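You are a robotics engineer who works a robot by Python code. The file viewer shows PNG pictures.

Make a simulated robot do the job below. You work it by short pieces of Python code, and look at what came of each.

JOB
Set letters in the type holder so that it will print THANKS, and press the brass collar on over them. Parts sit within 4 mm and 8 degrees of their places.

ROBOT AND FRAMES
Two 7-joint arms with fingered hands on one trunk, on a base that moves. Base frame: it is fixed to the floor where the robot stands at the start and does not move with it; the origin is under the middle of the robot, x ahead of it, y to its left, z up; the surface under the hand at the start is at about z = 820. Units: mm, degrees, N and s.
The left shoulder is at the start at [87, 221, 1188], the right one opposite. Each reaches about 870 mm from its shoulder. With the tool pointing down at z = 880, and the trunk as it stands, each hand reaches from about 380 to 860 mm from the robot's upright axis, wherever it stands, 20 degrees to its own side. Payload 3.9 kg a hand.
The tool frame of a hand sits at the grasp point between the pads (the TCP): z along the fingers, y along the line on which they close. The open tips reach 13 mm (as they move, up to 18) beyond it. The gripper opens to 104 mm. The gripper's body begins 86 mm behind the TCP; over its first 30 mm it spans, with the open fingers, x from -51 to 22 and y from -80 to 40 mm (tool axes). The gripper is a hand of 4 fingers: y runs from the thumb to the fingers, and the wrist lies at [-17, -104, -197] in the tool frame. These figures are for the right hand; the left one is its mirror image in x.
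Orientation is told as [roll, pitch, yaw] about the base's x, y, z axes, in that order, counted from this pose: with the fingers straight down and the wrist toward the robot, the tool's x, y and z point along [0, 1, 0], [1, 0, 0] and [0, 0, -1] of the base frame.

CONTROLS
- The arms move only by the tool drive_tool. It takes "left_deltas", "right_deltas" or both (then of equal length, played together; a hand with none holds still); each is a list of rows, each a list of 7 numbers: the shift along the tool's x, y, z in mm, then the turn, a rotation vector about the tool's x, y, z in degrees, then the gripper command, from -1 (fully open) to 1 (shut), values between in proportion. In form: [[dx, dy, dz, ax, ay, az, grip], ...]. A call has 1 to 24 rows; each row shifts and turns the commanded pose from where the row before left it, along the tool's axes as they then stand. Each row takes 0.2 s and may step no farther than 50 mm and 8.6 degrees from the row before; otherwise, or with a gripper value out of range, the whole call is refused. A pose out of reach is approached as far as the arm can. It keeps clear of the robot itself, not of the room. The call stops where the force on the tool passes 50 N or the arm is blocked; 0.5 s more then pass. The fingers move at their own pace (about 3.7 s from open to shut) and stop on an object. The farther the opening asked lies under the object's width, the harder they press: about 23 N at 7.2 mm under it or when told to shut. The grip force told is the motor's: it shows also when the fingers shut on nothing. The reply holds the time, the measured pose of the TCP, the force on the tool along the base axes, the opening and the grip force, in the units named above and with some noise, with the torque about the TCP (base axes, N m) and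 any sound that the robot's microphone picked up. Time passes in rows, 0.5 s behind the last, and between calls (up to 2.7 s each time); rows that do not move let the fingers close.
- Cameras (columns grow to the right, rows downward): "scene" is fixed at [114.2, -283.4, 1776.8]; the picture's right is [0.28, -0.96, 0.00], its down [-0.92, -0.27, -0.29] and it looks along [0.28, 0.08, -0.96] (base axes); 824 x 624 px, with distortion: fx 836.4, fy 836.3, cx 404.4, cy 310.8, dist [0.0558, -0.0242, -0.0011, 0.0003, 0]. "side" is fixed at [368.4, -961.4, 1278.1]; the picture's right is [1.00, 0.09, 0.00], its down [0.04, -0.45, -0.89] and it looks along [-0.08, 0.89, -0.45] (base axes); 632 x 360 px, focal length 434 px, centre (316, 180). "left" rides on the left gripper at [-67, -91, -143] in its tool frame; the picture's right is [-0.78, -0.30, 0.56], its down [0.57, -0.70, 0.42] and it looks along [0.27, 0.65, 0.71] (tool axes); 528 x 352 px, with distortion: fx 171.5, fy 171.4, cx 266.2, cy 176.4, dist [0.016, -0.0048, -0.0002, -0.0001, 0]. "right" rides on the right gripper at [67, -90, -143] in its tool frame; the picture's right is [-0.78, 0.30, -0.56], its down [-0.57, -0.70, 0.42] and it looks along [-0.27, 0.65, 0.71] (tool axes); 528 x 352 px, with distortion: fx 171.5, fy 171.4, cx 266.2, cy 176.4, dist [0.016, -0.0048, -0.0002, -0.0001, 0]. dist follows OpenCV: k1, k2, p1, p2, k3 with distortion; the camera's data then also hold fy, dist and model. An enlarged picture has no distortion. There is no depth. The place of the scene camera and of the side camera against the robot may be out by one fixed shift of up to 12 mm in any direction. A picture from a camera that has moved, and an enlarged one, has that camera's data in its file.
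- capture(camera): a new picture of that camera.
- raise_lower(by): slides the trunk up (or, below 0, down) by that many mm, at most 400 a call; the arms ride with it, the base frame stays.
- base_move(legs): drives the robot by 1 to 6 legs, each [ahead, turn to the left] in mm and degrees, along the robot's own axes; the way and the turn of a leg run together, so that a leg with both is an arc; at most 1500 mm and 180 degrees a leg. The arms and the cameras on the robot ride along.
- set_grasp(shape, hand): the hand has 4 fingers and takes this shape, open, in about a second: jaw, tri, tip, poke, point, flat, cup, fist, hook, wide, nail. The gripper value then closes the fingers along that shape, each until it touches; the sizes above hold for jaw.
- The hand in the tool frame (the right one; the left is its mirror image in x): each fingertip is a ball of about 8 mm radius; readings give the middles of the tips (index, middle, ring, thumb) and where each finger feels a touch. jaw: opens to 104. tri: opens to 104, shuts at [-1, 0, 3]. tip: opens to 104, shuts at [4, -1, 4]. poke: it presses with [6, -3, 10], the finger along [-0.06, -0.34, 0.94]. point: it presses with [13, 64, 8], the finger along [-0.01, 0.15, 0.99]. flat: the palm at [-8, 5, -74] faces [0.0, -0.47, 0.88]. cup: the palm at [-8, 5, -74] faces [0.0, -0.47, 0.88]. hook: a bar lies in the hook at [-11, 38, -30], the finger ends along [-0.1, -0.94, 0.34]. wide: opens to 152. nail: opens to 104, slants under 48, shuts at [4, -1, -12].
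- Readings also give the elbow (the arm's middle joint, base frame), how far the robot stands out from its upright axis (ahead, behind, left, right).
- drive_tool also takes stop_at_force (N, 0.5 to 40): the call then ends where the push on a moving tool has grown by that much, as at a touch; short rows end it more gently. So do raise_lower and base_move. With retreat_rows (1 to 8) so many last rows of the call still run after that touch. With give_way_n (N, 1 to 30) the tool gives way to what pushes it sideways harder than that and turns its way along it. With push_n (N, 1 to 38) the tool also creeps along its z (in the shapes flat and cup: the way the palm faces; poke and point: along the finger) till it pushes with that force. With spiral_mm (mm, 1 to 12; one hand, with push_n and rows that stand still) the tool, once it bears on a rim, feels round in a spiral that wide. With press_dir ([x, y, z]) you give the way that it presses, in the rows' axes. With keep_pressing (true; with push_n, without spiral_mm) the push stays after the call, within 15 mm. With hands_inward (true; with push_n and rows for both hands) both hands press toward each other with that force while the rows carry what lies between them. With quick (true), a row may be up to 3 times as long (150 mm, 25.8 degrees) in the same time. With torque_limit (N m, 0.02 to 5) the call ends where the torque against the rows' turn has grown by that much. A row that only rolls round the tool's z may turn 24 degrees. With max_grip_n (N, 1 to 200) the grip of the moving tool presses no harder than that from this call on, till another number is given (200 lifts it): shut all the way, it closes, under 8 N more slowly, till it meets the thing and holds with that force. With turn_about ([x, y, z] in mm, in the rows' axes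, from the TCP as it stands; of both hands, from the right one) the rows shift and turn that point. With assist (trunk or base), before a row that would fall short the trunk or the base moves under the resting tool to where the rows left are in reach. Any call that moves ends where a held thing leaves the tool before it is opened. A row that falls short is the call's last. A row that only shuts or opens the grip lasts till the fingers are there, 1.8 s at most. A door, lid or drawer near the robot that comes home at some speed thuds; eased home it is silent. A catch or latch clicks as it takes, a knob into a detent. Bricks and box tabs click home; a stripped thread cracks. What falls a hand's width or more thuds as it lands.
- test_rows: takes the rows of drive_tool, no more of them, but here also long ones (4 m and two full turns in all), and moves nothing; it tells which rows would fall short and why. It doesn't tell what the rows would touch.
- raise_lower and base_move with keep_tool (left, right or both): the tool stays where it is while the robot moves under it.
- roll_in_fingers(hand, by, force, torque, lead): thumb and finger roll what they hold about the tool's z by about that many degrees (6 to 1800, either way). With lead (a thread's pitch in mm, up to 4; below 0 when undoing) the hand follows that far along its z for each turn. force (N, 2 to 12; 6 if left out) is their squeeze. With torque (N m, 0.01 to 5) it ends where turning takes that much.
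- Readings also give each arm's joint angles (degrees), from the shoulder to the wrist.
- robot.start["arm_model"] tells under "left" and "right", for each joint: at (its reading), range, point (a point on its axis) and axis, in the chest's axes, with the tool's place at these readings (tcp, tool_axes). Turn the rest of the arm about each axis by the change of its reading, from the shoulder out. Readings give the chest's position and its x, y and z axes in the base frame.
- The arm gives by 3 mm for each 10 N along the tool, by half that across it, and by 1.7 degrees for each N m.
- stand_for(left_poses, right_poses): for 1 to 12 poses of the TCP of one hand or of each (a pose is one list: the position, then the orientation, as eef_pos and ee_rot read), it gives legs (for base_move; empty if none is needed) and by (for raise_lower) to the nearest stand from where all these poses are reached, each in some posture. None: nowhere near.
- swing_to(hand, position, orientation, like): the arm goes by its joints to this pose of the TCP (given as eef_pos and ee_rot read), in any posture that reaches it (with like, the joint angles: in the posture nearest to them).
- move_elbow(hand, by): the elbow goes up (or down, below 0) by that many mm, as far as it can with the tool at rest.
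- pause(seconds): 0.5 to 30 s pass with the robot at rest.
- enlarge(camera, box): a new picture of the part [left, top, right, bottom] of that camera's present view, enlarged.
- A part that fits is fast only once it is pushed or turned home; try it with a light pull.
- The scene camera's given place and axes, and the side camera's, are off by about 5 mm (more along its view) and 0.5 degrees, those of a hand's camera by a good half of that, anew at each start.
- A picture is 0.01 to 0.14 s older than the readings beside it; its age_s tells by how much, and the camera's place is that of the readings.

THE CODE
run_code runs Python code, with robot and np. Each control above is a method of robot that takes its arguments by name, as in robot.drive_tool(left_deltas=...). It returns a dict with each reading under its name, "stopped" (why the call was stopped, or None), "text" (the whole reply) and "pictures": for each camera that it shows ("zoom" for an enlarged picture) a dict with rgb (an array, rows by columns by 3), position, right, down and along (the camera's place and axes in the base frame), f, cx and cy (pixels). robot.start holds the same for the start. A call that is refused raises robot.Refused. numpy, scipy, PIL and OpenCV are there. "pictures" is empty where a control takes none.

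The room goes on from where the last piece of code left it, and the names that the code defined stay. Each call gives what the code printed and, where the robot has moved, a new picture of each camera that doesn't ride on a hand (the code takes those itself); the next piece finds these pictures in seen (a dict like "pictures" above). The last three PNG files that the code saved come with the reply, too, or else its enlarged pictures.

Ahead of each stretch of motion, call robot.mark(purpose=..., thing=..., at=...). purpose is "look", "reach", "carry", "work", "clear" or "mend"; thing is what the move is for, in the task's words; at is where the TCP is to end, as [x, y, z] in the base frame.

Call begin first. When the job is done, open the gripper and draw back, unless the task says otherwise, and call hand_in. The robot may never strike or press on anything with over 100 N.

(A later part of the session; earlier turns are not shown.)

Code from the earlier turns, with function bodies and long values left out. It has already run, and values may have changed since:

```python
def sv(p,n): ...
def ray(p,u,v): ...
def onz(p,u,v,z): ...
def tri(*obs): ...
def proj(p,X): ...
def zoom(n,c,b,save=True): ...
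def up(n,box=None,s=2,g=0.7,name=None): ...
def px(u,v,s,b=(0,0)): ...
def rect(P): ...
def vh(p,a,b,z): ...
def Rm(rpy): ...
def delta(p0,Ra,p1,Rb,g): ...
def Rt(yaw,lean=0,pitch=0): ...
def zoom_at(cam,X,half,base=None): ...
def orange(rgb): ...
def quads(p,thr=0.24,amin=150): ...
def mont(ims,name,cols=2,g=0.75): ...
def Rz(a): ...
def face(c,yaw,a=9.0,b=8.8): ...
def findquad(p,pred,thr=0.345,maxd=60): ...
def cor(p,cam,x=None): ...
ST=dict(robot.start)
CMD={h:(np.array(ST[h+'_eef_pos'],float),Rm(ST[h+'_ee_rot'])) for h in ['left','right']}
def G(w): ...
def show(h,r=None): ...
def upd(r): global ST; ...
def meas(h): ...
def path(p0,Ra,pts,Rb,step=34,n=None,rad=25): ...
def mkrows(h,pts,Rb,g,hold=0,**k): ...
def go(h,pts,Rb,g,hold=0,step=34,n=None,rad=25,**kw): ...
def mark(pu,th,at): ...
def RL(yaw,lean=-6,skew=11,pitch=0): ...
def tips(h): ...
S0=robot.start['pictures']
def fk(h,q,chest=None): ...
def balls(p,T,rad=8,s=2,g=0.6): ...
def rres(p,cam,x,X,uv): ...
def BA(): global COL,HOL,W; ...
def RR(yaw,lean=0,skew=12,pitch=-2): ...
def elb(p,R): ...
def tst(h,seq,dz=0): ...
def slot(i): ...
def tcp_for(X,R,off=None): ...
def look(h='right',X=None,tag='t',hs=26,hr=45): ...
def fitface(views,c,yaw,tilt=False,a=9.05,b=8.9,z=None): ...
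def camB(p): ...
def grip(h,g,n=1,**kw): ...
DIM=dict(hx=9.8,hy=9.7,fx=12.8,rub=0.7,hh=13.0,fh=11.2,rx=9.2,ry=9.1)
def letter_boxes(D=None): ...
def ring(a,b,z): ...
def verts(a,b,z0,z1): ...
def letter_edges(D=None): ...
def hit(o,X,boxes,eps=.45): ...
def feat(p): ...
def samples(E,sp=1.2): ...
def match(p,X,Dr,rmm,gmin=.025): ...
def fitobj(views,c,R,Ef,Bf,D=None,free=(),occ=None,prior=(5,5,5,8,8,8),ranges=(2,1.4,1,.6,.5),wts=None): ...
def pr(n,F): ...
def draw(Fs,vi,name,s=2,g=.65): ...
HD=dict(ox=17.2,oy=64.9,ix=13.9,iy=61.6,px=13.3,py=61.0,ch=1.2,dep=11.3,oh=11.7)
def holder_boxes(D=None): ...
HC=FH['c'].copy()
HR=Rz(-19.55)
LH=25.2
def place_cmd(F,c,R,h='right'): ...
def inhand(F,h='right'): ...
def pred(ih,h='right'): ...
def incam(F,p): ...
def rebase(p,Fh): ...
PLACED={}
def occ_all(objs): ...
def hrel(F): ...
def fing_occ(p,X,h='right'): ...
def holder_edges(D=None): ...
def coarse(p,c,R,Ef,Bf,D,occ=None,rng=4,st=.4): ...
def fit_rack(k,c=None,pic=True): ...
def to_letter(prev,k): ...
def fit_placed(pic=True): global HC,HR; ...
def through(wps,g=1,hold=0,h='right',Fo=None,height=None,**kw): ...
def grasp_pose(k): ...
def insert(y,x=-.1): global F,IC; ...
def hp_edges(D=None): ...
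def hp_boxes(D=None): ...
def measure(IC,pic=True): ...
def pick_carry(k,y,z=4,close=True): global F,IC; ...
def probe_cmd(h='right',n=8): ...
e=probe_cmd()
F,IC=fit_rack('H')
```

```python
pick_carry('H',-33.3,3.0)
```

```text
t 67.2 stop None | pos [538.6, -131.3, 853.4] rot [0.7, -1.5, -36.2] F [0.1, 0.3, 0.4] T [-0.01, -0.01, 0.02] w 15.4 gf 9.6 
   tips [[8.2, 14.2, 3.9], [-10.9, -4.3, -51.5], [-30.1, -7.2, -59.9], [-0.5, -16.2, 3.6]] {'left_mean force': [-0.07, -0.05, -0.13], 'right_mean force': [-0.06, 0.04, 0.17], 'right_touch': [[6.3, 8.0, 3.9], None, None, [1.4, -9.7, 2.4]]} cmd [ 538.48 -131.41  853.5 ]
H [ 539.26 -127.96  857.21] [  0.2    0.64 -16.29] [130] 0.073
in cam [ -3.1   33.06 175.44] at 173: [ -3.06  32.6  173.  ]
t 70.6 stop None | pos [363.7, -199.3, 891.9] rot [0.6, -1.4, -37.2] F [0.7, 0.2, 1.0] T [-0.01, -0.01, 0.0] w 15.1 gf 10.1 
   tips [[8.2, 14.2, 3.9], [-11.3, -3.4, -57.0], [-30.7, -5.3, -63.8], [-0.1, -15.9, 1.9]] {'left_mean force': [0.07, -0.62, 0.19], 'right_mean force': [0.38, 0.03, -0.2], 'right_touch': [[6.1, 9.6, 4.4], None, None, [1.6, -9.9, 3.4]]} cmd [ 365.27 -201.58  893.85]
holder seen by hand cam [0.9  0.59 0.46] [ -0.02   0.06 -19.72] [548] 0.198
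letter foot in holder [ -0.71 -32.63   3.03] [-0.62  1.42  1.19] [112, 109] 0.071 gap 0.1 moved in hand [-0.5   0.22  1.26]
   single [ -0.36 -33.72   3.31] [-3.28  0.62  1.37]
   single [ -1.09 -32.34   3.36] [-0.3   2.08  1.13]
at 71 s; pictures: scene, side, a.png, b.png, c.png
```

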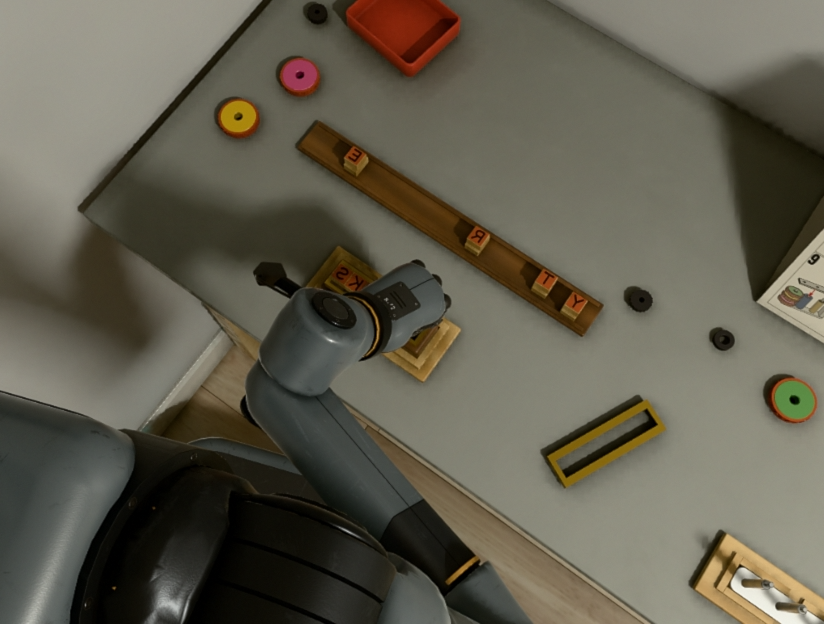

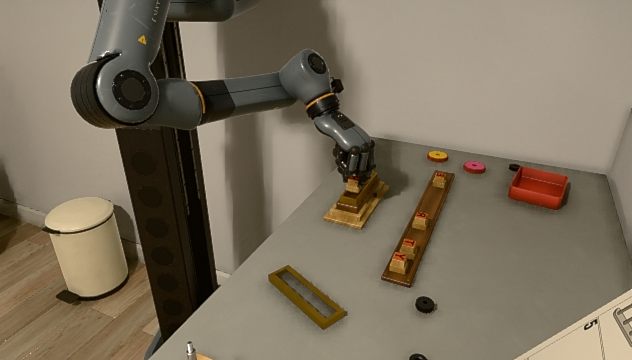

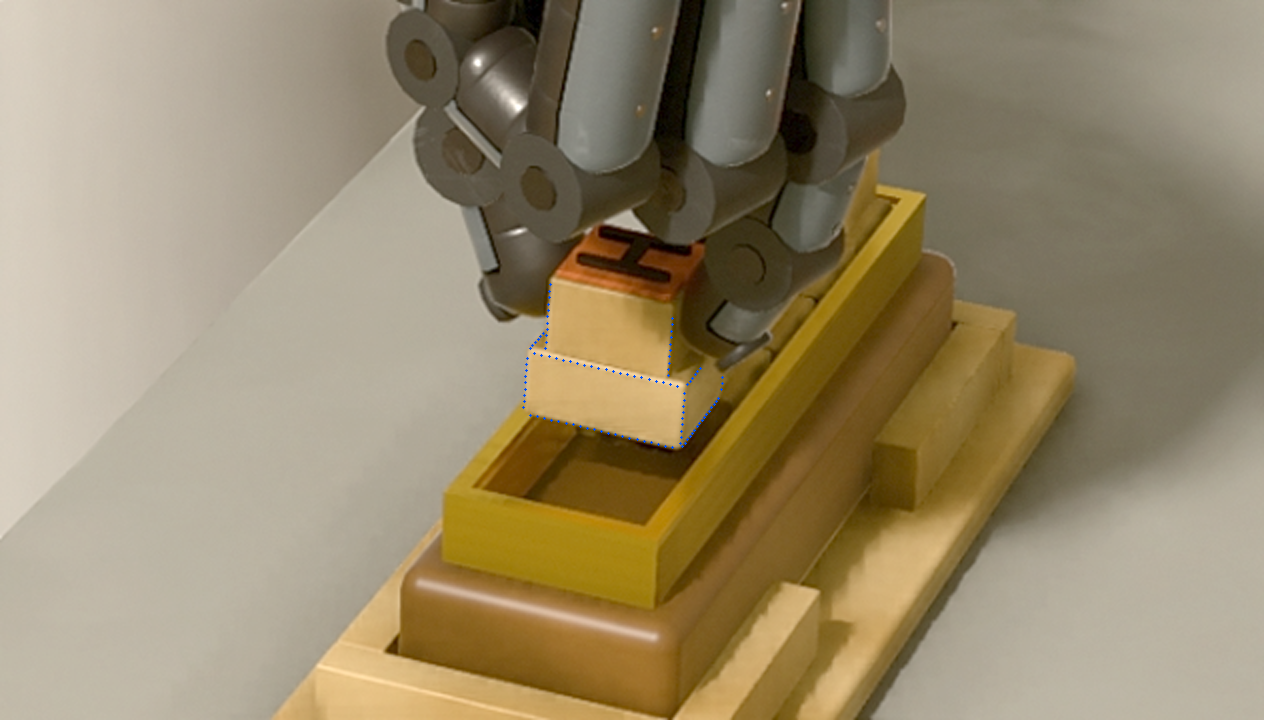

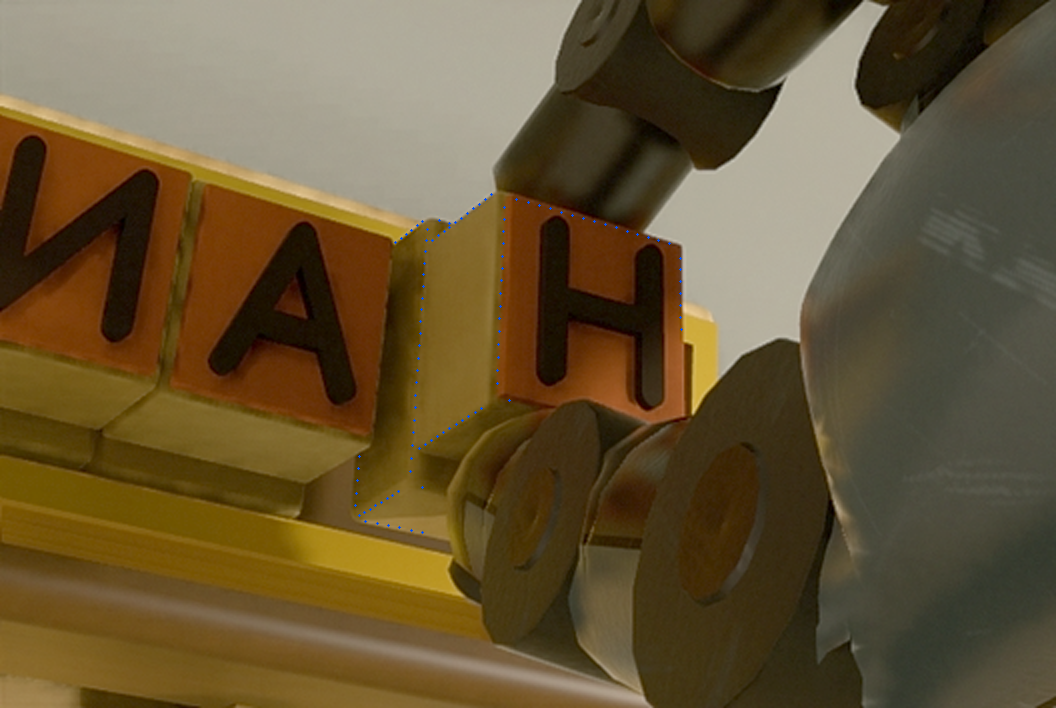

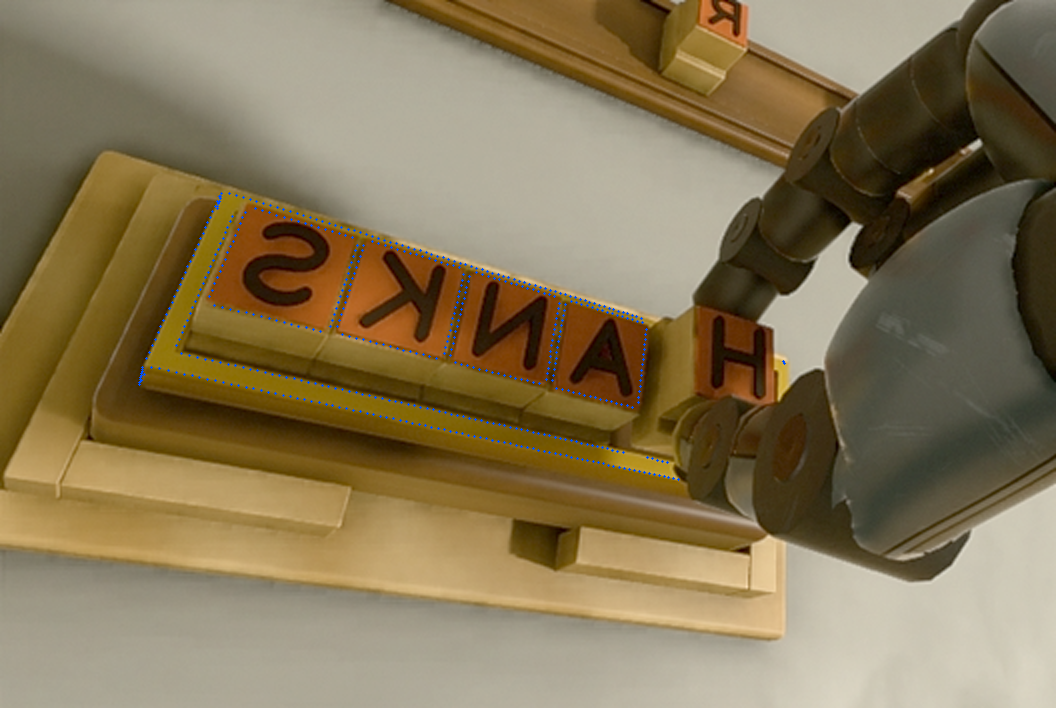

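```python
insert(-29.1,x=-.15)
```

```text
t 72.4 stop None | pos [365.5, -197.6, 879.5] rot [1.8, -2.8, -38.5] F [-1.5, -0.5, 0.4] T [-0.02, 0.02, 0.04] w 15.0 gf 9.8 
   tips [[8.2, 14.2, 3.9], [-11.3, -3.4, -57.0], [-30.7, -5.3, -63.8], [-1.8, -15.8, 1.8]] {'right_touch': [[6.4, 9.3, 4.6], None, None, [1.6, -11.5, 2.5]]} cmd [ 366.56 -197.67  880.34]
holder seen by hand cam [ 0.44 -0.63  0.58] [ -0.03   0.1  -19.66] [543] 0.141
letter foot in holder [  1.03 -30.58  -9.55] [-2.26 -0.82  0.71] [78, 48] 0.078 gap 0.11 moved in hand [ 0.15  0.   -0.47]
   single [  1.31 -31.83  -9.51] [-5.19 -0.85  0.14]
   single [  0.65 -30.22  -9.61] [-1.44  0.13  0.25]
at 72 s; pictures: scene, side, a.png, b.png, c.png
```

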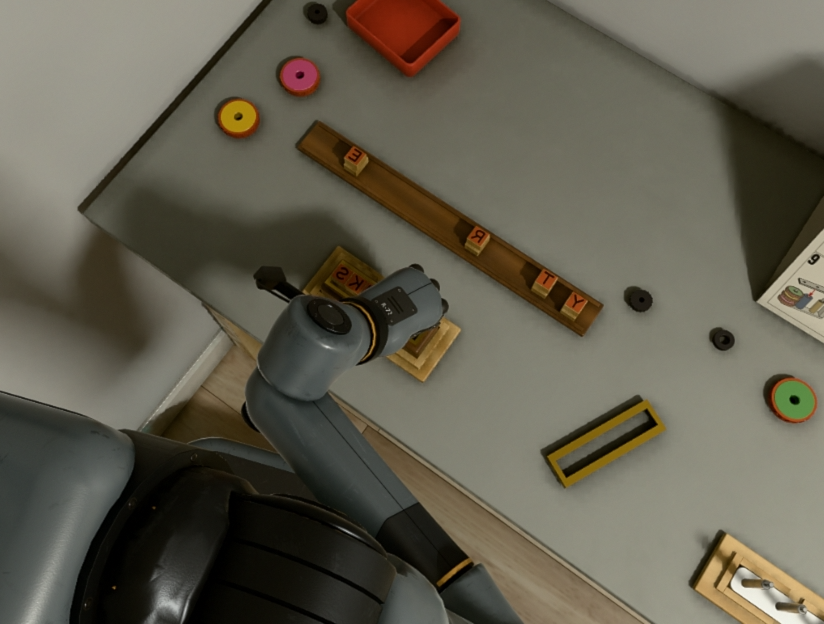

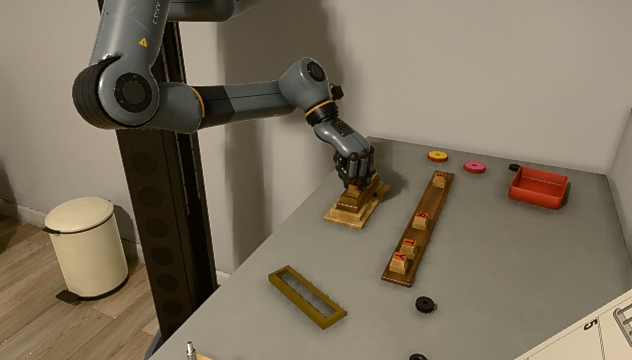

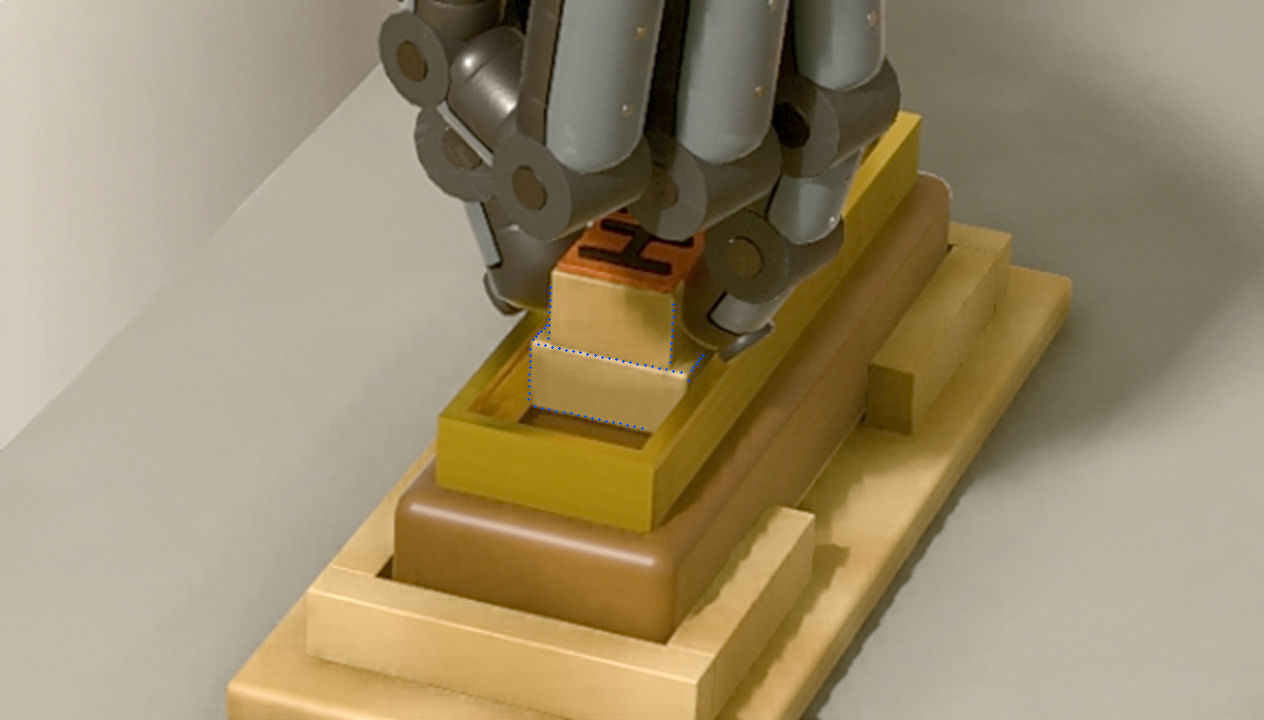

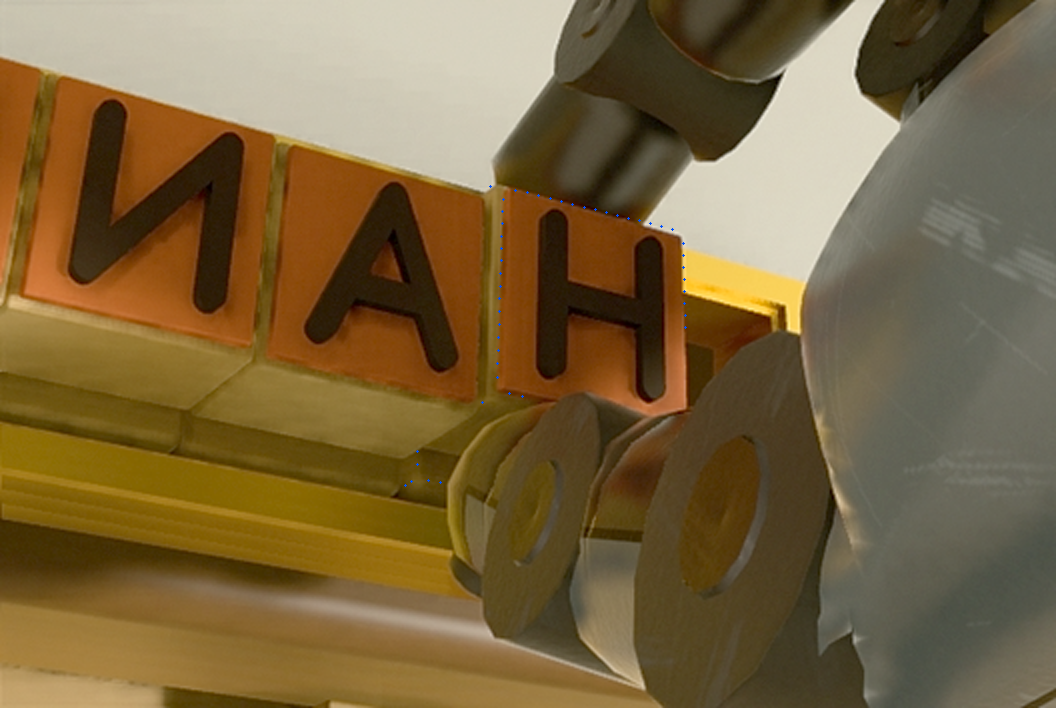

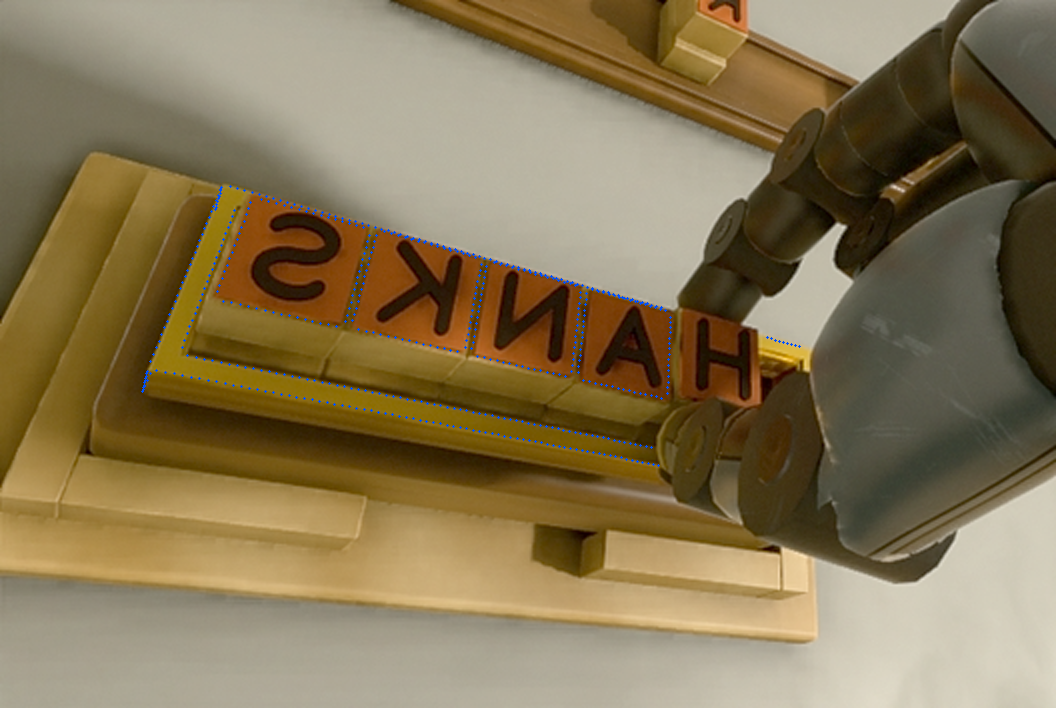

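```python
r=through([(.5,-29.5,-10,.5),(.3,-28.7,-10.3,.8)],stop_at_force=5)
F,IC=measure(IC)
```

```text
t 73.3 stop None | pos [364.9, -196.8, 878.8] rot [3.3, -1.7, -39.0] F [-0.5, -4.3, 2.8] T [-0.01, 0.0, -0.02] w 15.0 gf 9.6 
   tips [[8.2, 14.2, 3.9], [-11.3, -3.4, -57.0], [-30.7, -5.3, -63.8], [-1.8, -15.8, 1.8]] {'right_touch': [[6.1, 9.1, 4.0], None, None, [1.3, -11.1, 3.5]]} cmd [ 366.5  -196.39  879.51]
holder seen by hand cam [ 1.14  1.22 -1.15] [ -0.07   0.11 -19.61] [540] 0.153
letter foot in holder [  0.35 -29.92  -9.96] [-1.55 -0.01  0.85] [74, 45] 0.084 gap 0.4 moved in hand [ 0.42 -0.42 -0.34]
   single [  0.72 -31.74  -9.96] [-5.8   0.06  0.03]
   single [  0.11 -29.25  -9.91] [-0.18  0.26  0.45]
at 73 s; pictures: scene, side, a.png, b.png, c.png
```

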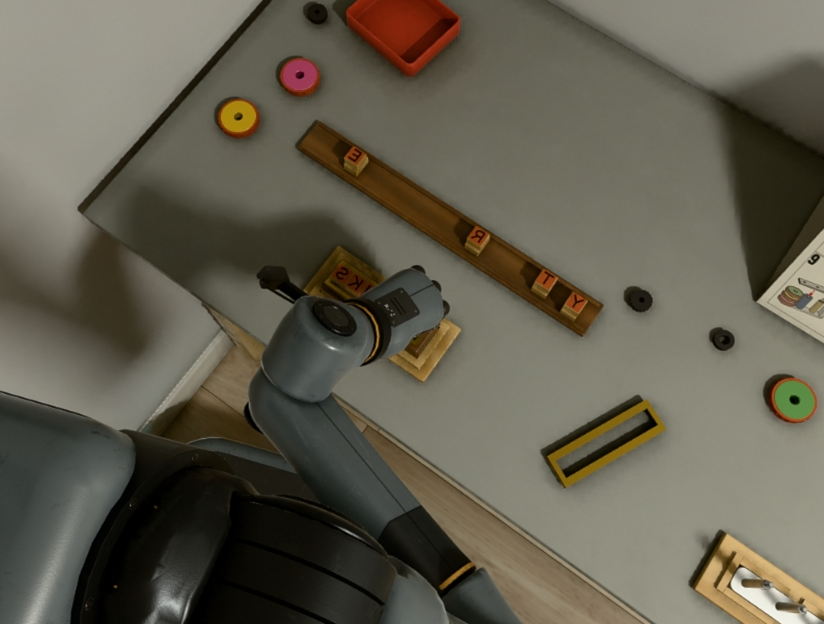

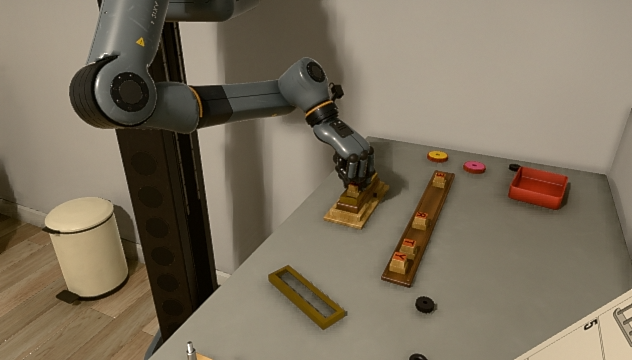

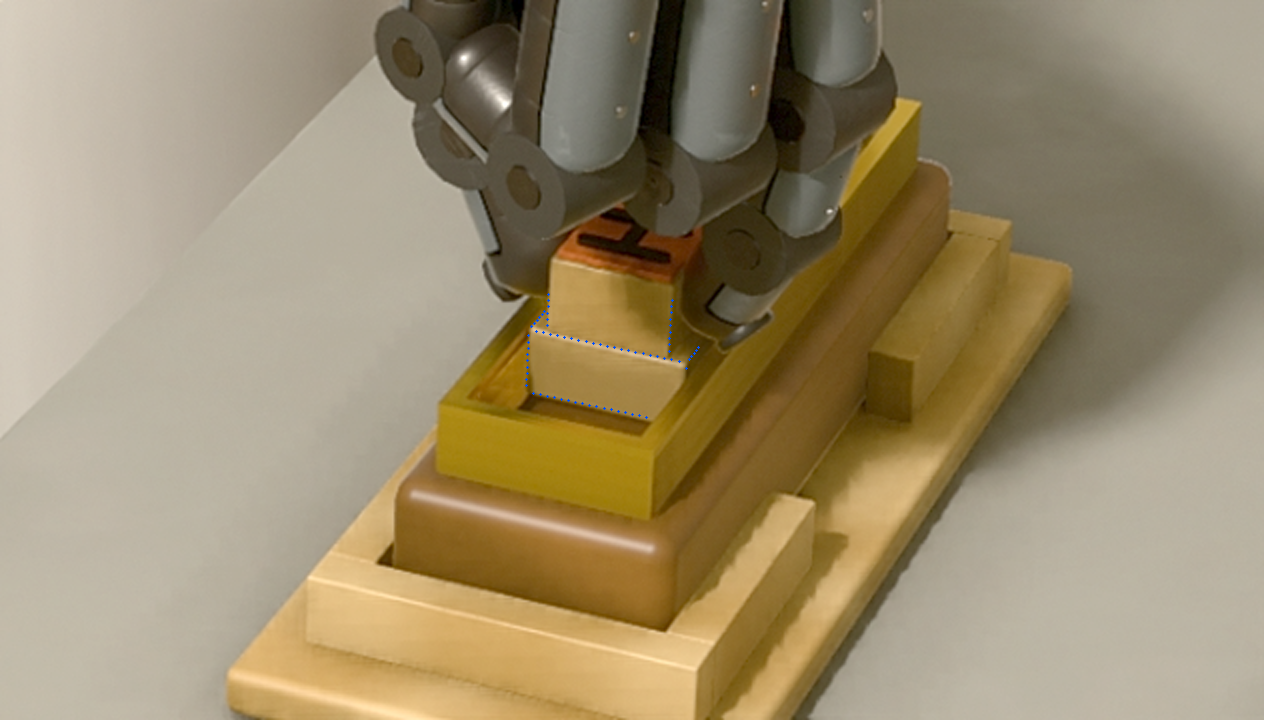

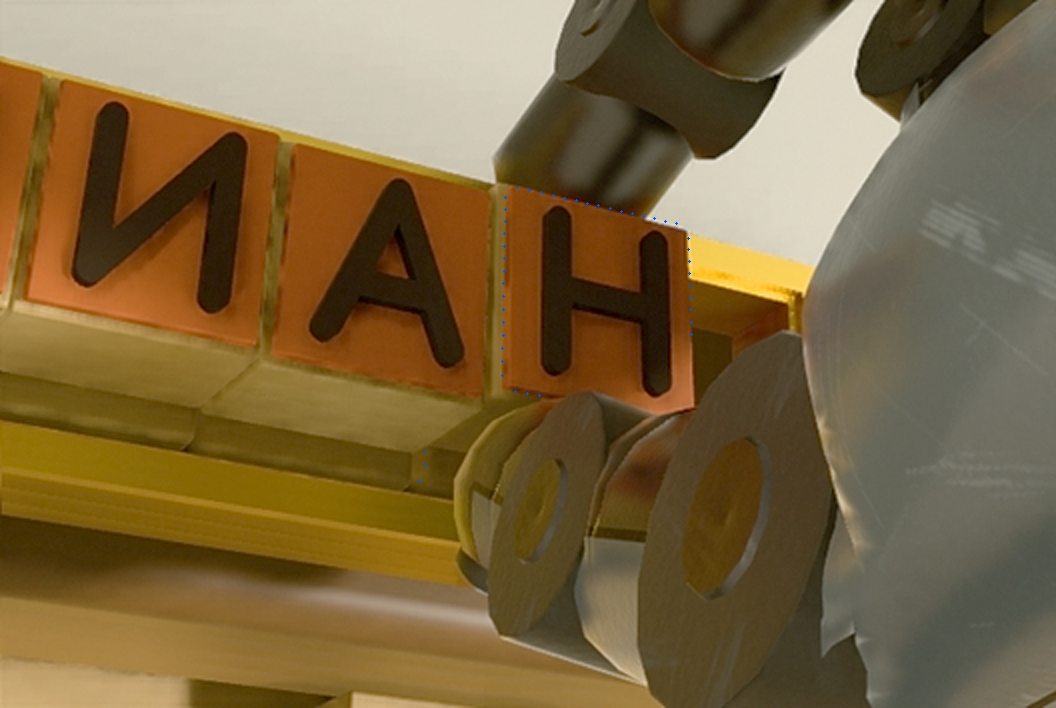

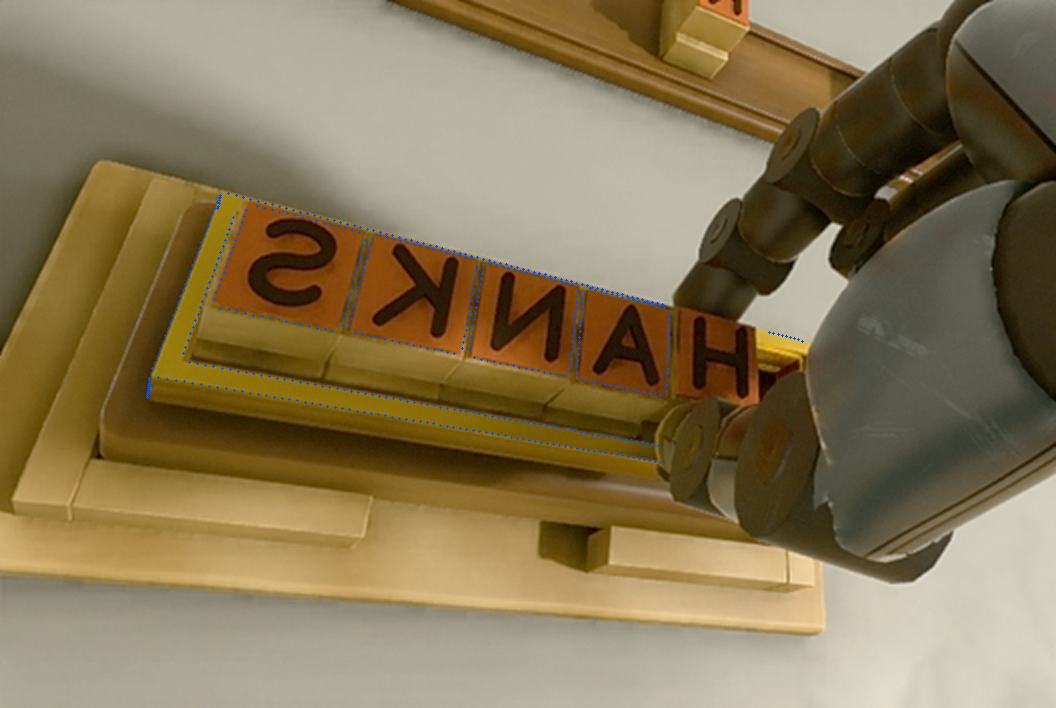

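```python
r=to_letter('H','T')
PLACED['H']=(HC+HR@[0,-29.2,-11.4+LH],HR)
F,IC=fit_rack('T');fit_placed()
```

```text
t 75.6 stop None | pos [365.2, -196.7, 878.6] rot [3.2, -1.6, -39.0] F [0.5, -0.9, 0.5] T [-0.03, -0.01, -0.02] w 30.0 gf 0.1 
   tips [[9.1, 23.4, 5.2], [-11.0, -2.8, -46.4], [-29.6, -7.1, -54.8], [-0.1, -24.5, 2.4]] {'left_mean force': [0.13, 0.19, -0.06], 'right_mean force': [-0.03, -0.67, 0.23]} cmd [ 366.5  -196.39  879.51]
t 78.4 stop None | pos [459.6, -352.6, 850.9] rot [0.5, -1.6, -35.7] F [0.1, 0.2, 0.5] T [-0.02, 0.0, -0.02] w 29.1 gf 0.0 
   tips [[9.1, 23.4, 5.2], [-11.5, -2.9, -45.1], [-30.0, -7.2, -53.7], [-0.1, -24.5, 2.4]] {} cmd [ 461.2  -352.39  853.5 ]
T [ 460.11 -346.81  855.53] [  0.27   0.36 -17.97] [150] 0.072
in cam [ -4.23  32.23 174.33] at 173: [ -4.2   31.99 173.  ]
holder moved [ 0.27  0.16 -0.  ] [  0.    0.  -19.6] [412, 200] 0.082
S [ -1.02  50.31 -10.1 ] [-0.48  1.45  0.08] [92, 55] 0.08
K [ -0.24  31.02 -11.64] [0.16 0.7  0.13] [53, 11] 0.021
N [ -0.35  10.78 -11.69] [-0.46  0.85 -0.21] [53, 31] 0.04
A [ -0.54  -9.17 -11.46] [-0.24  0.45 -0.04] [45, 45] 0.028
H [ -0.15 -29.17 -11.49] [-0.13  0.81 -0.05] [135, 137] 0.074
at 78 s; pictures: scene, side, a.png, b.png, c.png
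```

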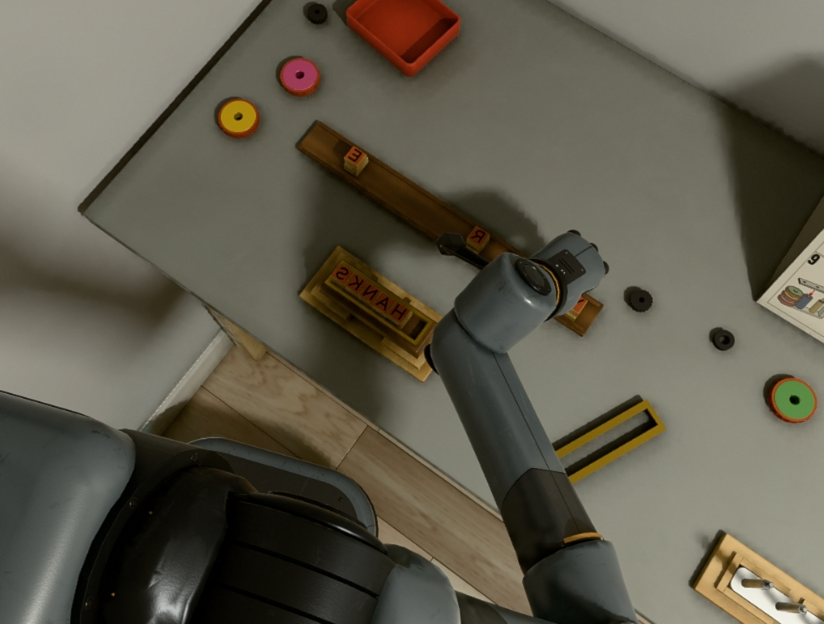

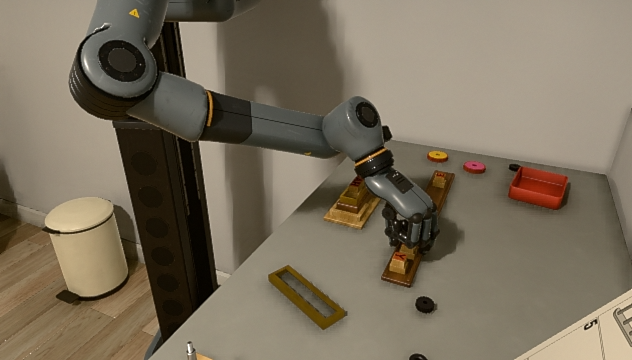

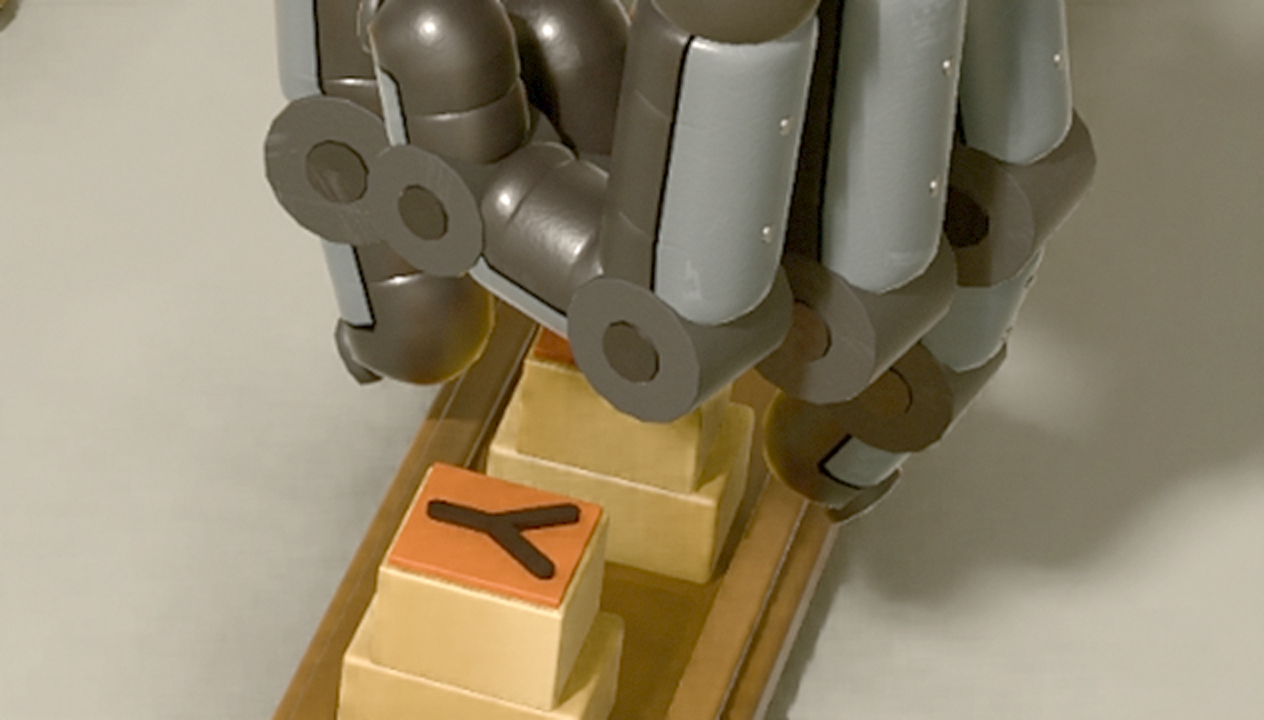

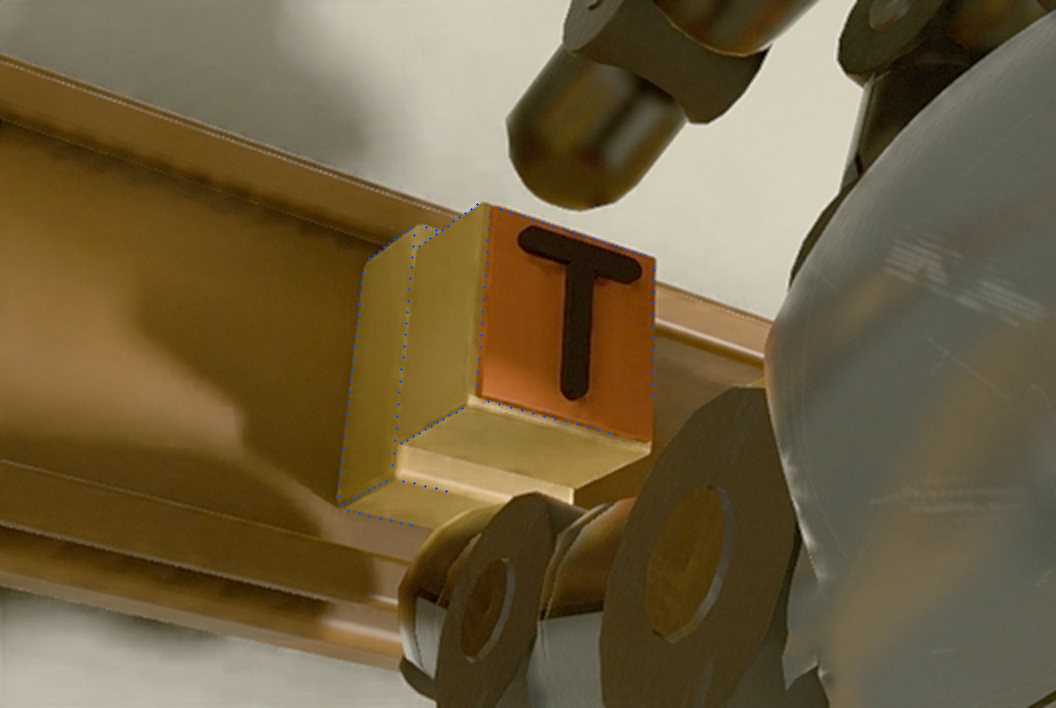

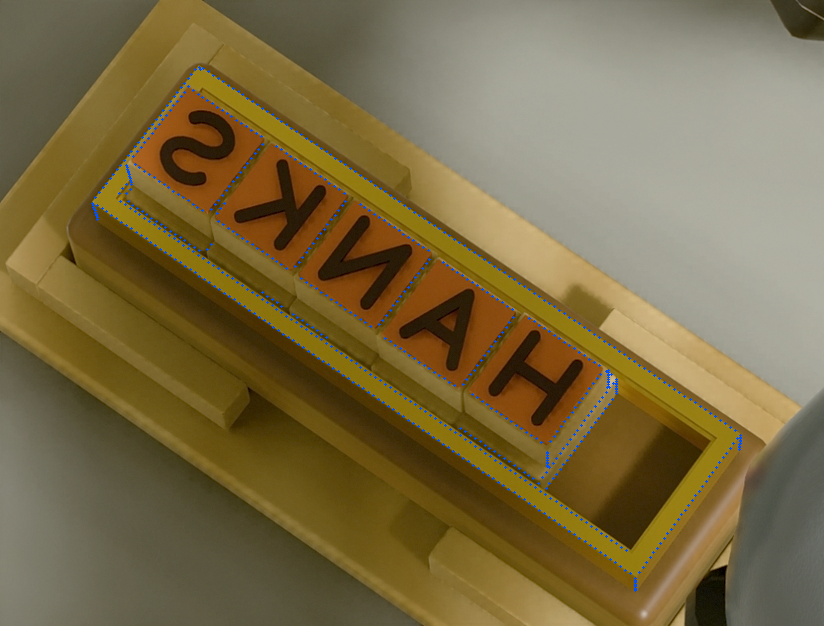

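```python
pick_carry('T',-53.5,4.5)
```

```text
t 79.9 stop None | pos [459.6, -352.4, 851.4] rot [0.5, -1.7, -35.7] F [0.3, -0.1, 0.3] T [0.01, -0.01, 0.01] w 14.7 gf 10.5 
   tips [[7.9, 13.8, 4.0], [-11.1, -3.2, -51.7], [-30.0, -6.7, -59.8], [-1.0, -16.4, 3.6]] {'left_mean force': [0.2, 0.13, -0.01], 'right_mean force': [0.16, 0.19, 0.03], 'right_touch': [[5.6, 9.6, 4.0], None, None, [1.3, -9.9, 3.3]]} cmd [ 461.2  -352.39  853.5 ]
T [ 459.31 -347.67  855.41] [  0.41  -0.26 -15.68] [133] 0.066
in cam [ -3.52  33.23 175.04] at 173: [ -3.48  32.85 173.  ]
t 83.2 stop None | pos [356.2, -219.9, 893.3] rot [0.8, -1.6, -36.7] F [1.3, -0.1, -0.4] T [-0.01, 0.01, 0.01] w 15.4 gf 10.6 
   tips [[7.9, 13.8, 4.0], [-10.5, -2.9, -58.0], [-29.8, -3.8, -64.2], [-1.0, -16.4, 3.6]] {'left_mean force': [0.21, -0.2, 0.11], 'right_mean force': [0.32, 0.12, -0.4], 'right_touch': [[5.5, 9.0, 3.6], None, None, [1.2, -8.9, 3.0]]} cmd [ 358.87 -220.56  895.35]
holder seen by hand cam [1.32 0.45 0.35] [ -0.1    0.08 -19.58] [643] 0.165
letter foot in holder [  0.21 -53.4    5.15] [0.28 0.2  2.3 ] [101, 127] 0.076 gap 0.11 moved in hand [-0.15 -0.65  0.26]
   single [  0.37 -53.59   5.18] [-0.2   0.19  1.72]
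   single [ -0.21 -53.17   5.39] [0.59 0.66 1.85]
at 83 s; pictures: scene, side, a.png, b.png, c.png
```

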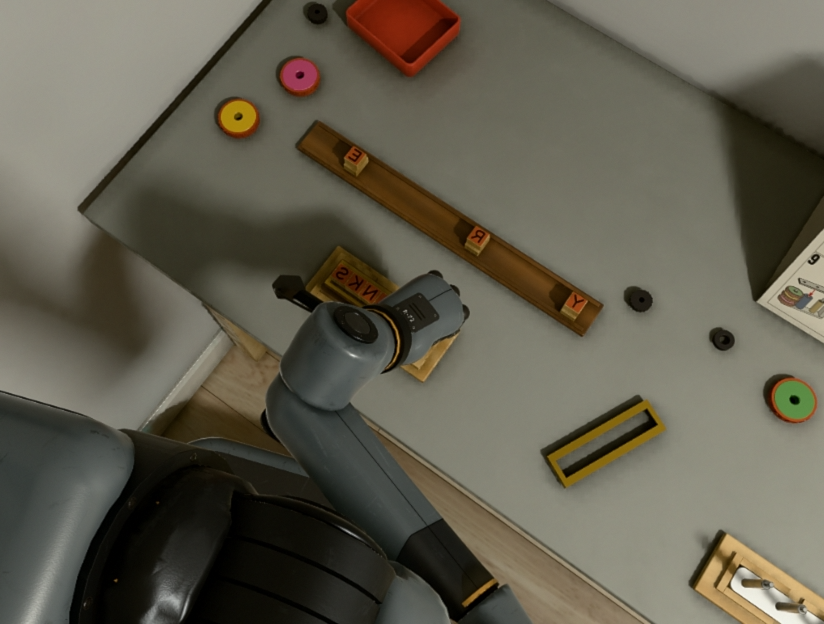

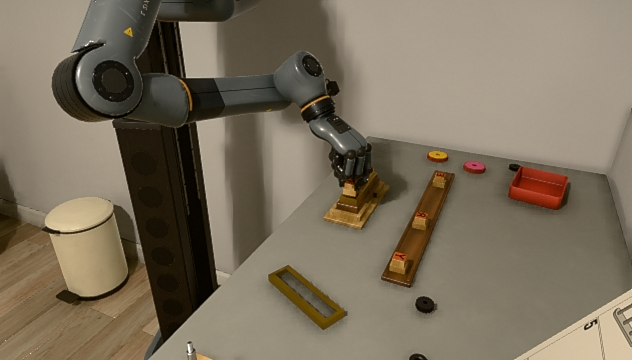

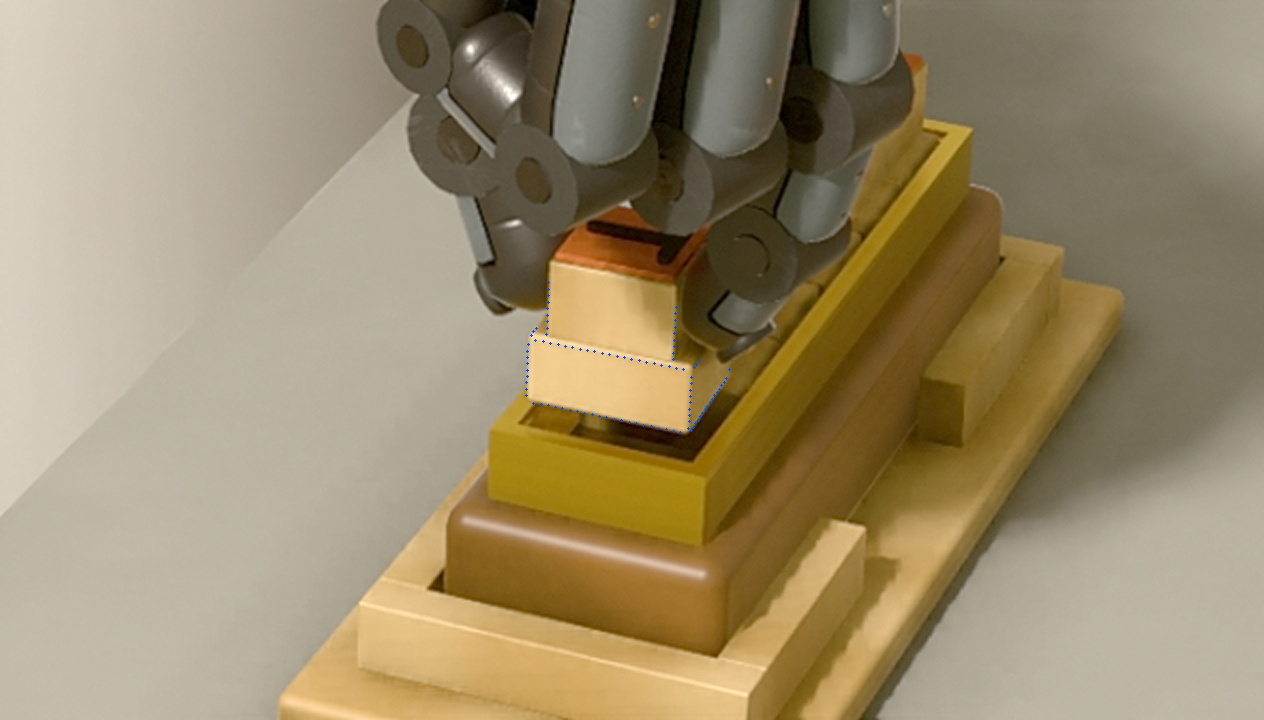

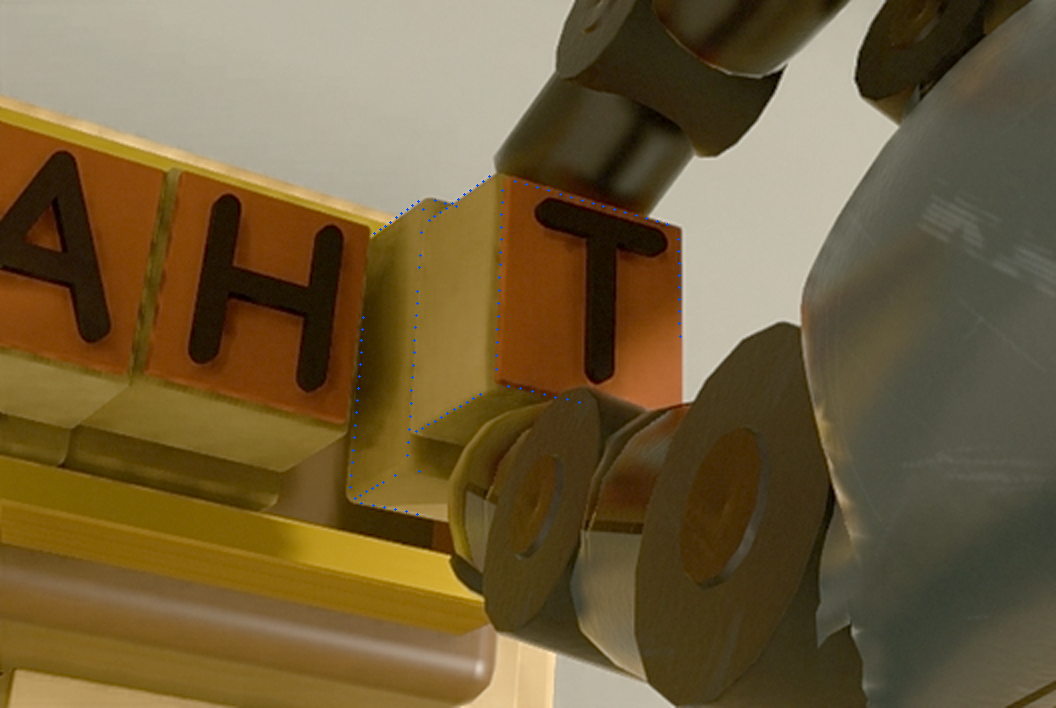

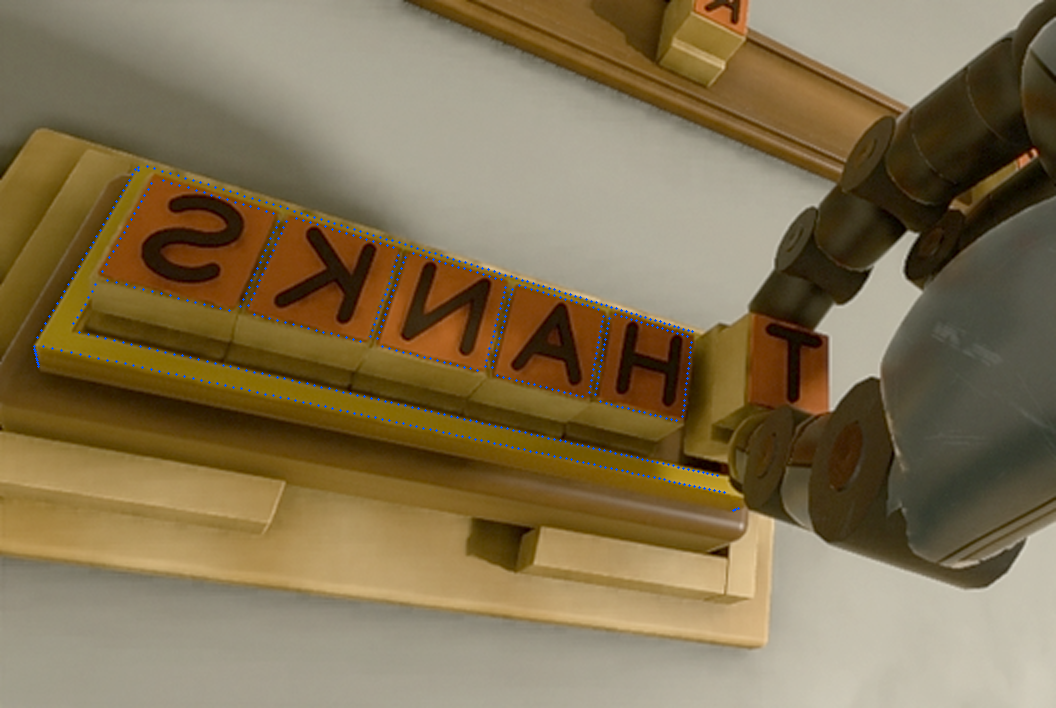

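```python
x=-.35
r=through([(0,-51.2,4,.7),(x,-49.7,2.5,.9),(x,-49.6,.5,.9),(x,-49.6,-2,.9),(x,-49.6,-5,.9),(x,-49.6,-8,.9),(x,-49.4,-10,.9)],stop_at_force=5)
F,IC=measure(IC)
```

```text
t 85.0 stop None | pos [358.5, -216.1, 880.1] rot [0.5, -1.9, -39.0] F [-0.9, -0.8, -0.6] T [-0.01, 0.0, 0.03] w 15.5 gf 10.4 
   tips [[7.9, 13.8, 4.0], [-10.5, -2.9, -58.0], [-29.8, -3.8, -64.2], [-1.0, -16.4, 3.6]] {'right_touch': [[6.0, 9.0, 4.5], None, None, [0.3, -10.4, 2.7]]} cmd [ 359.51 -216.52  880.22]
holder seen by hand cam [ 1.19  0.46 -0.44] [ -0.13   0.16 -19.51] [620] 0.162
letter foot in holder [ -0.09 -49.19  -7.36] [ 0.16 -0.51  0.06] [51, 50] 0.062 gap 0.45 moved in hand [ 0.19 -0.36 -0.89]
   single [ -0.5  -48.55  -7.33] [1.61 0.44 0.6 ]
   single [  0.36 -49.05  -7.37] [ 0.47 -1.77  0.08]
at 85 s; pictures: scene, side, a.png, b.png, c.png
```

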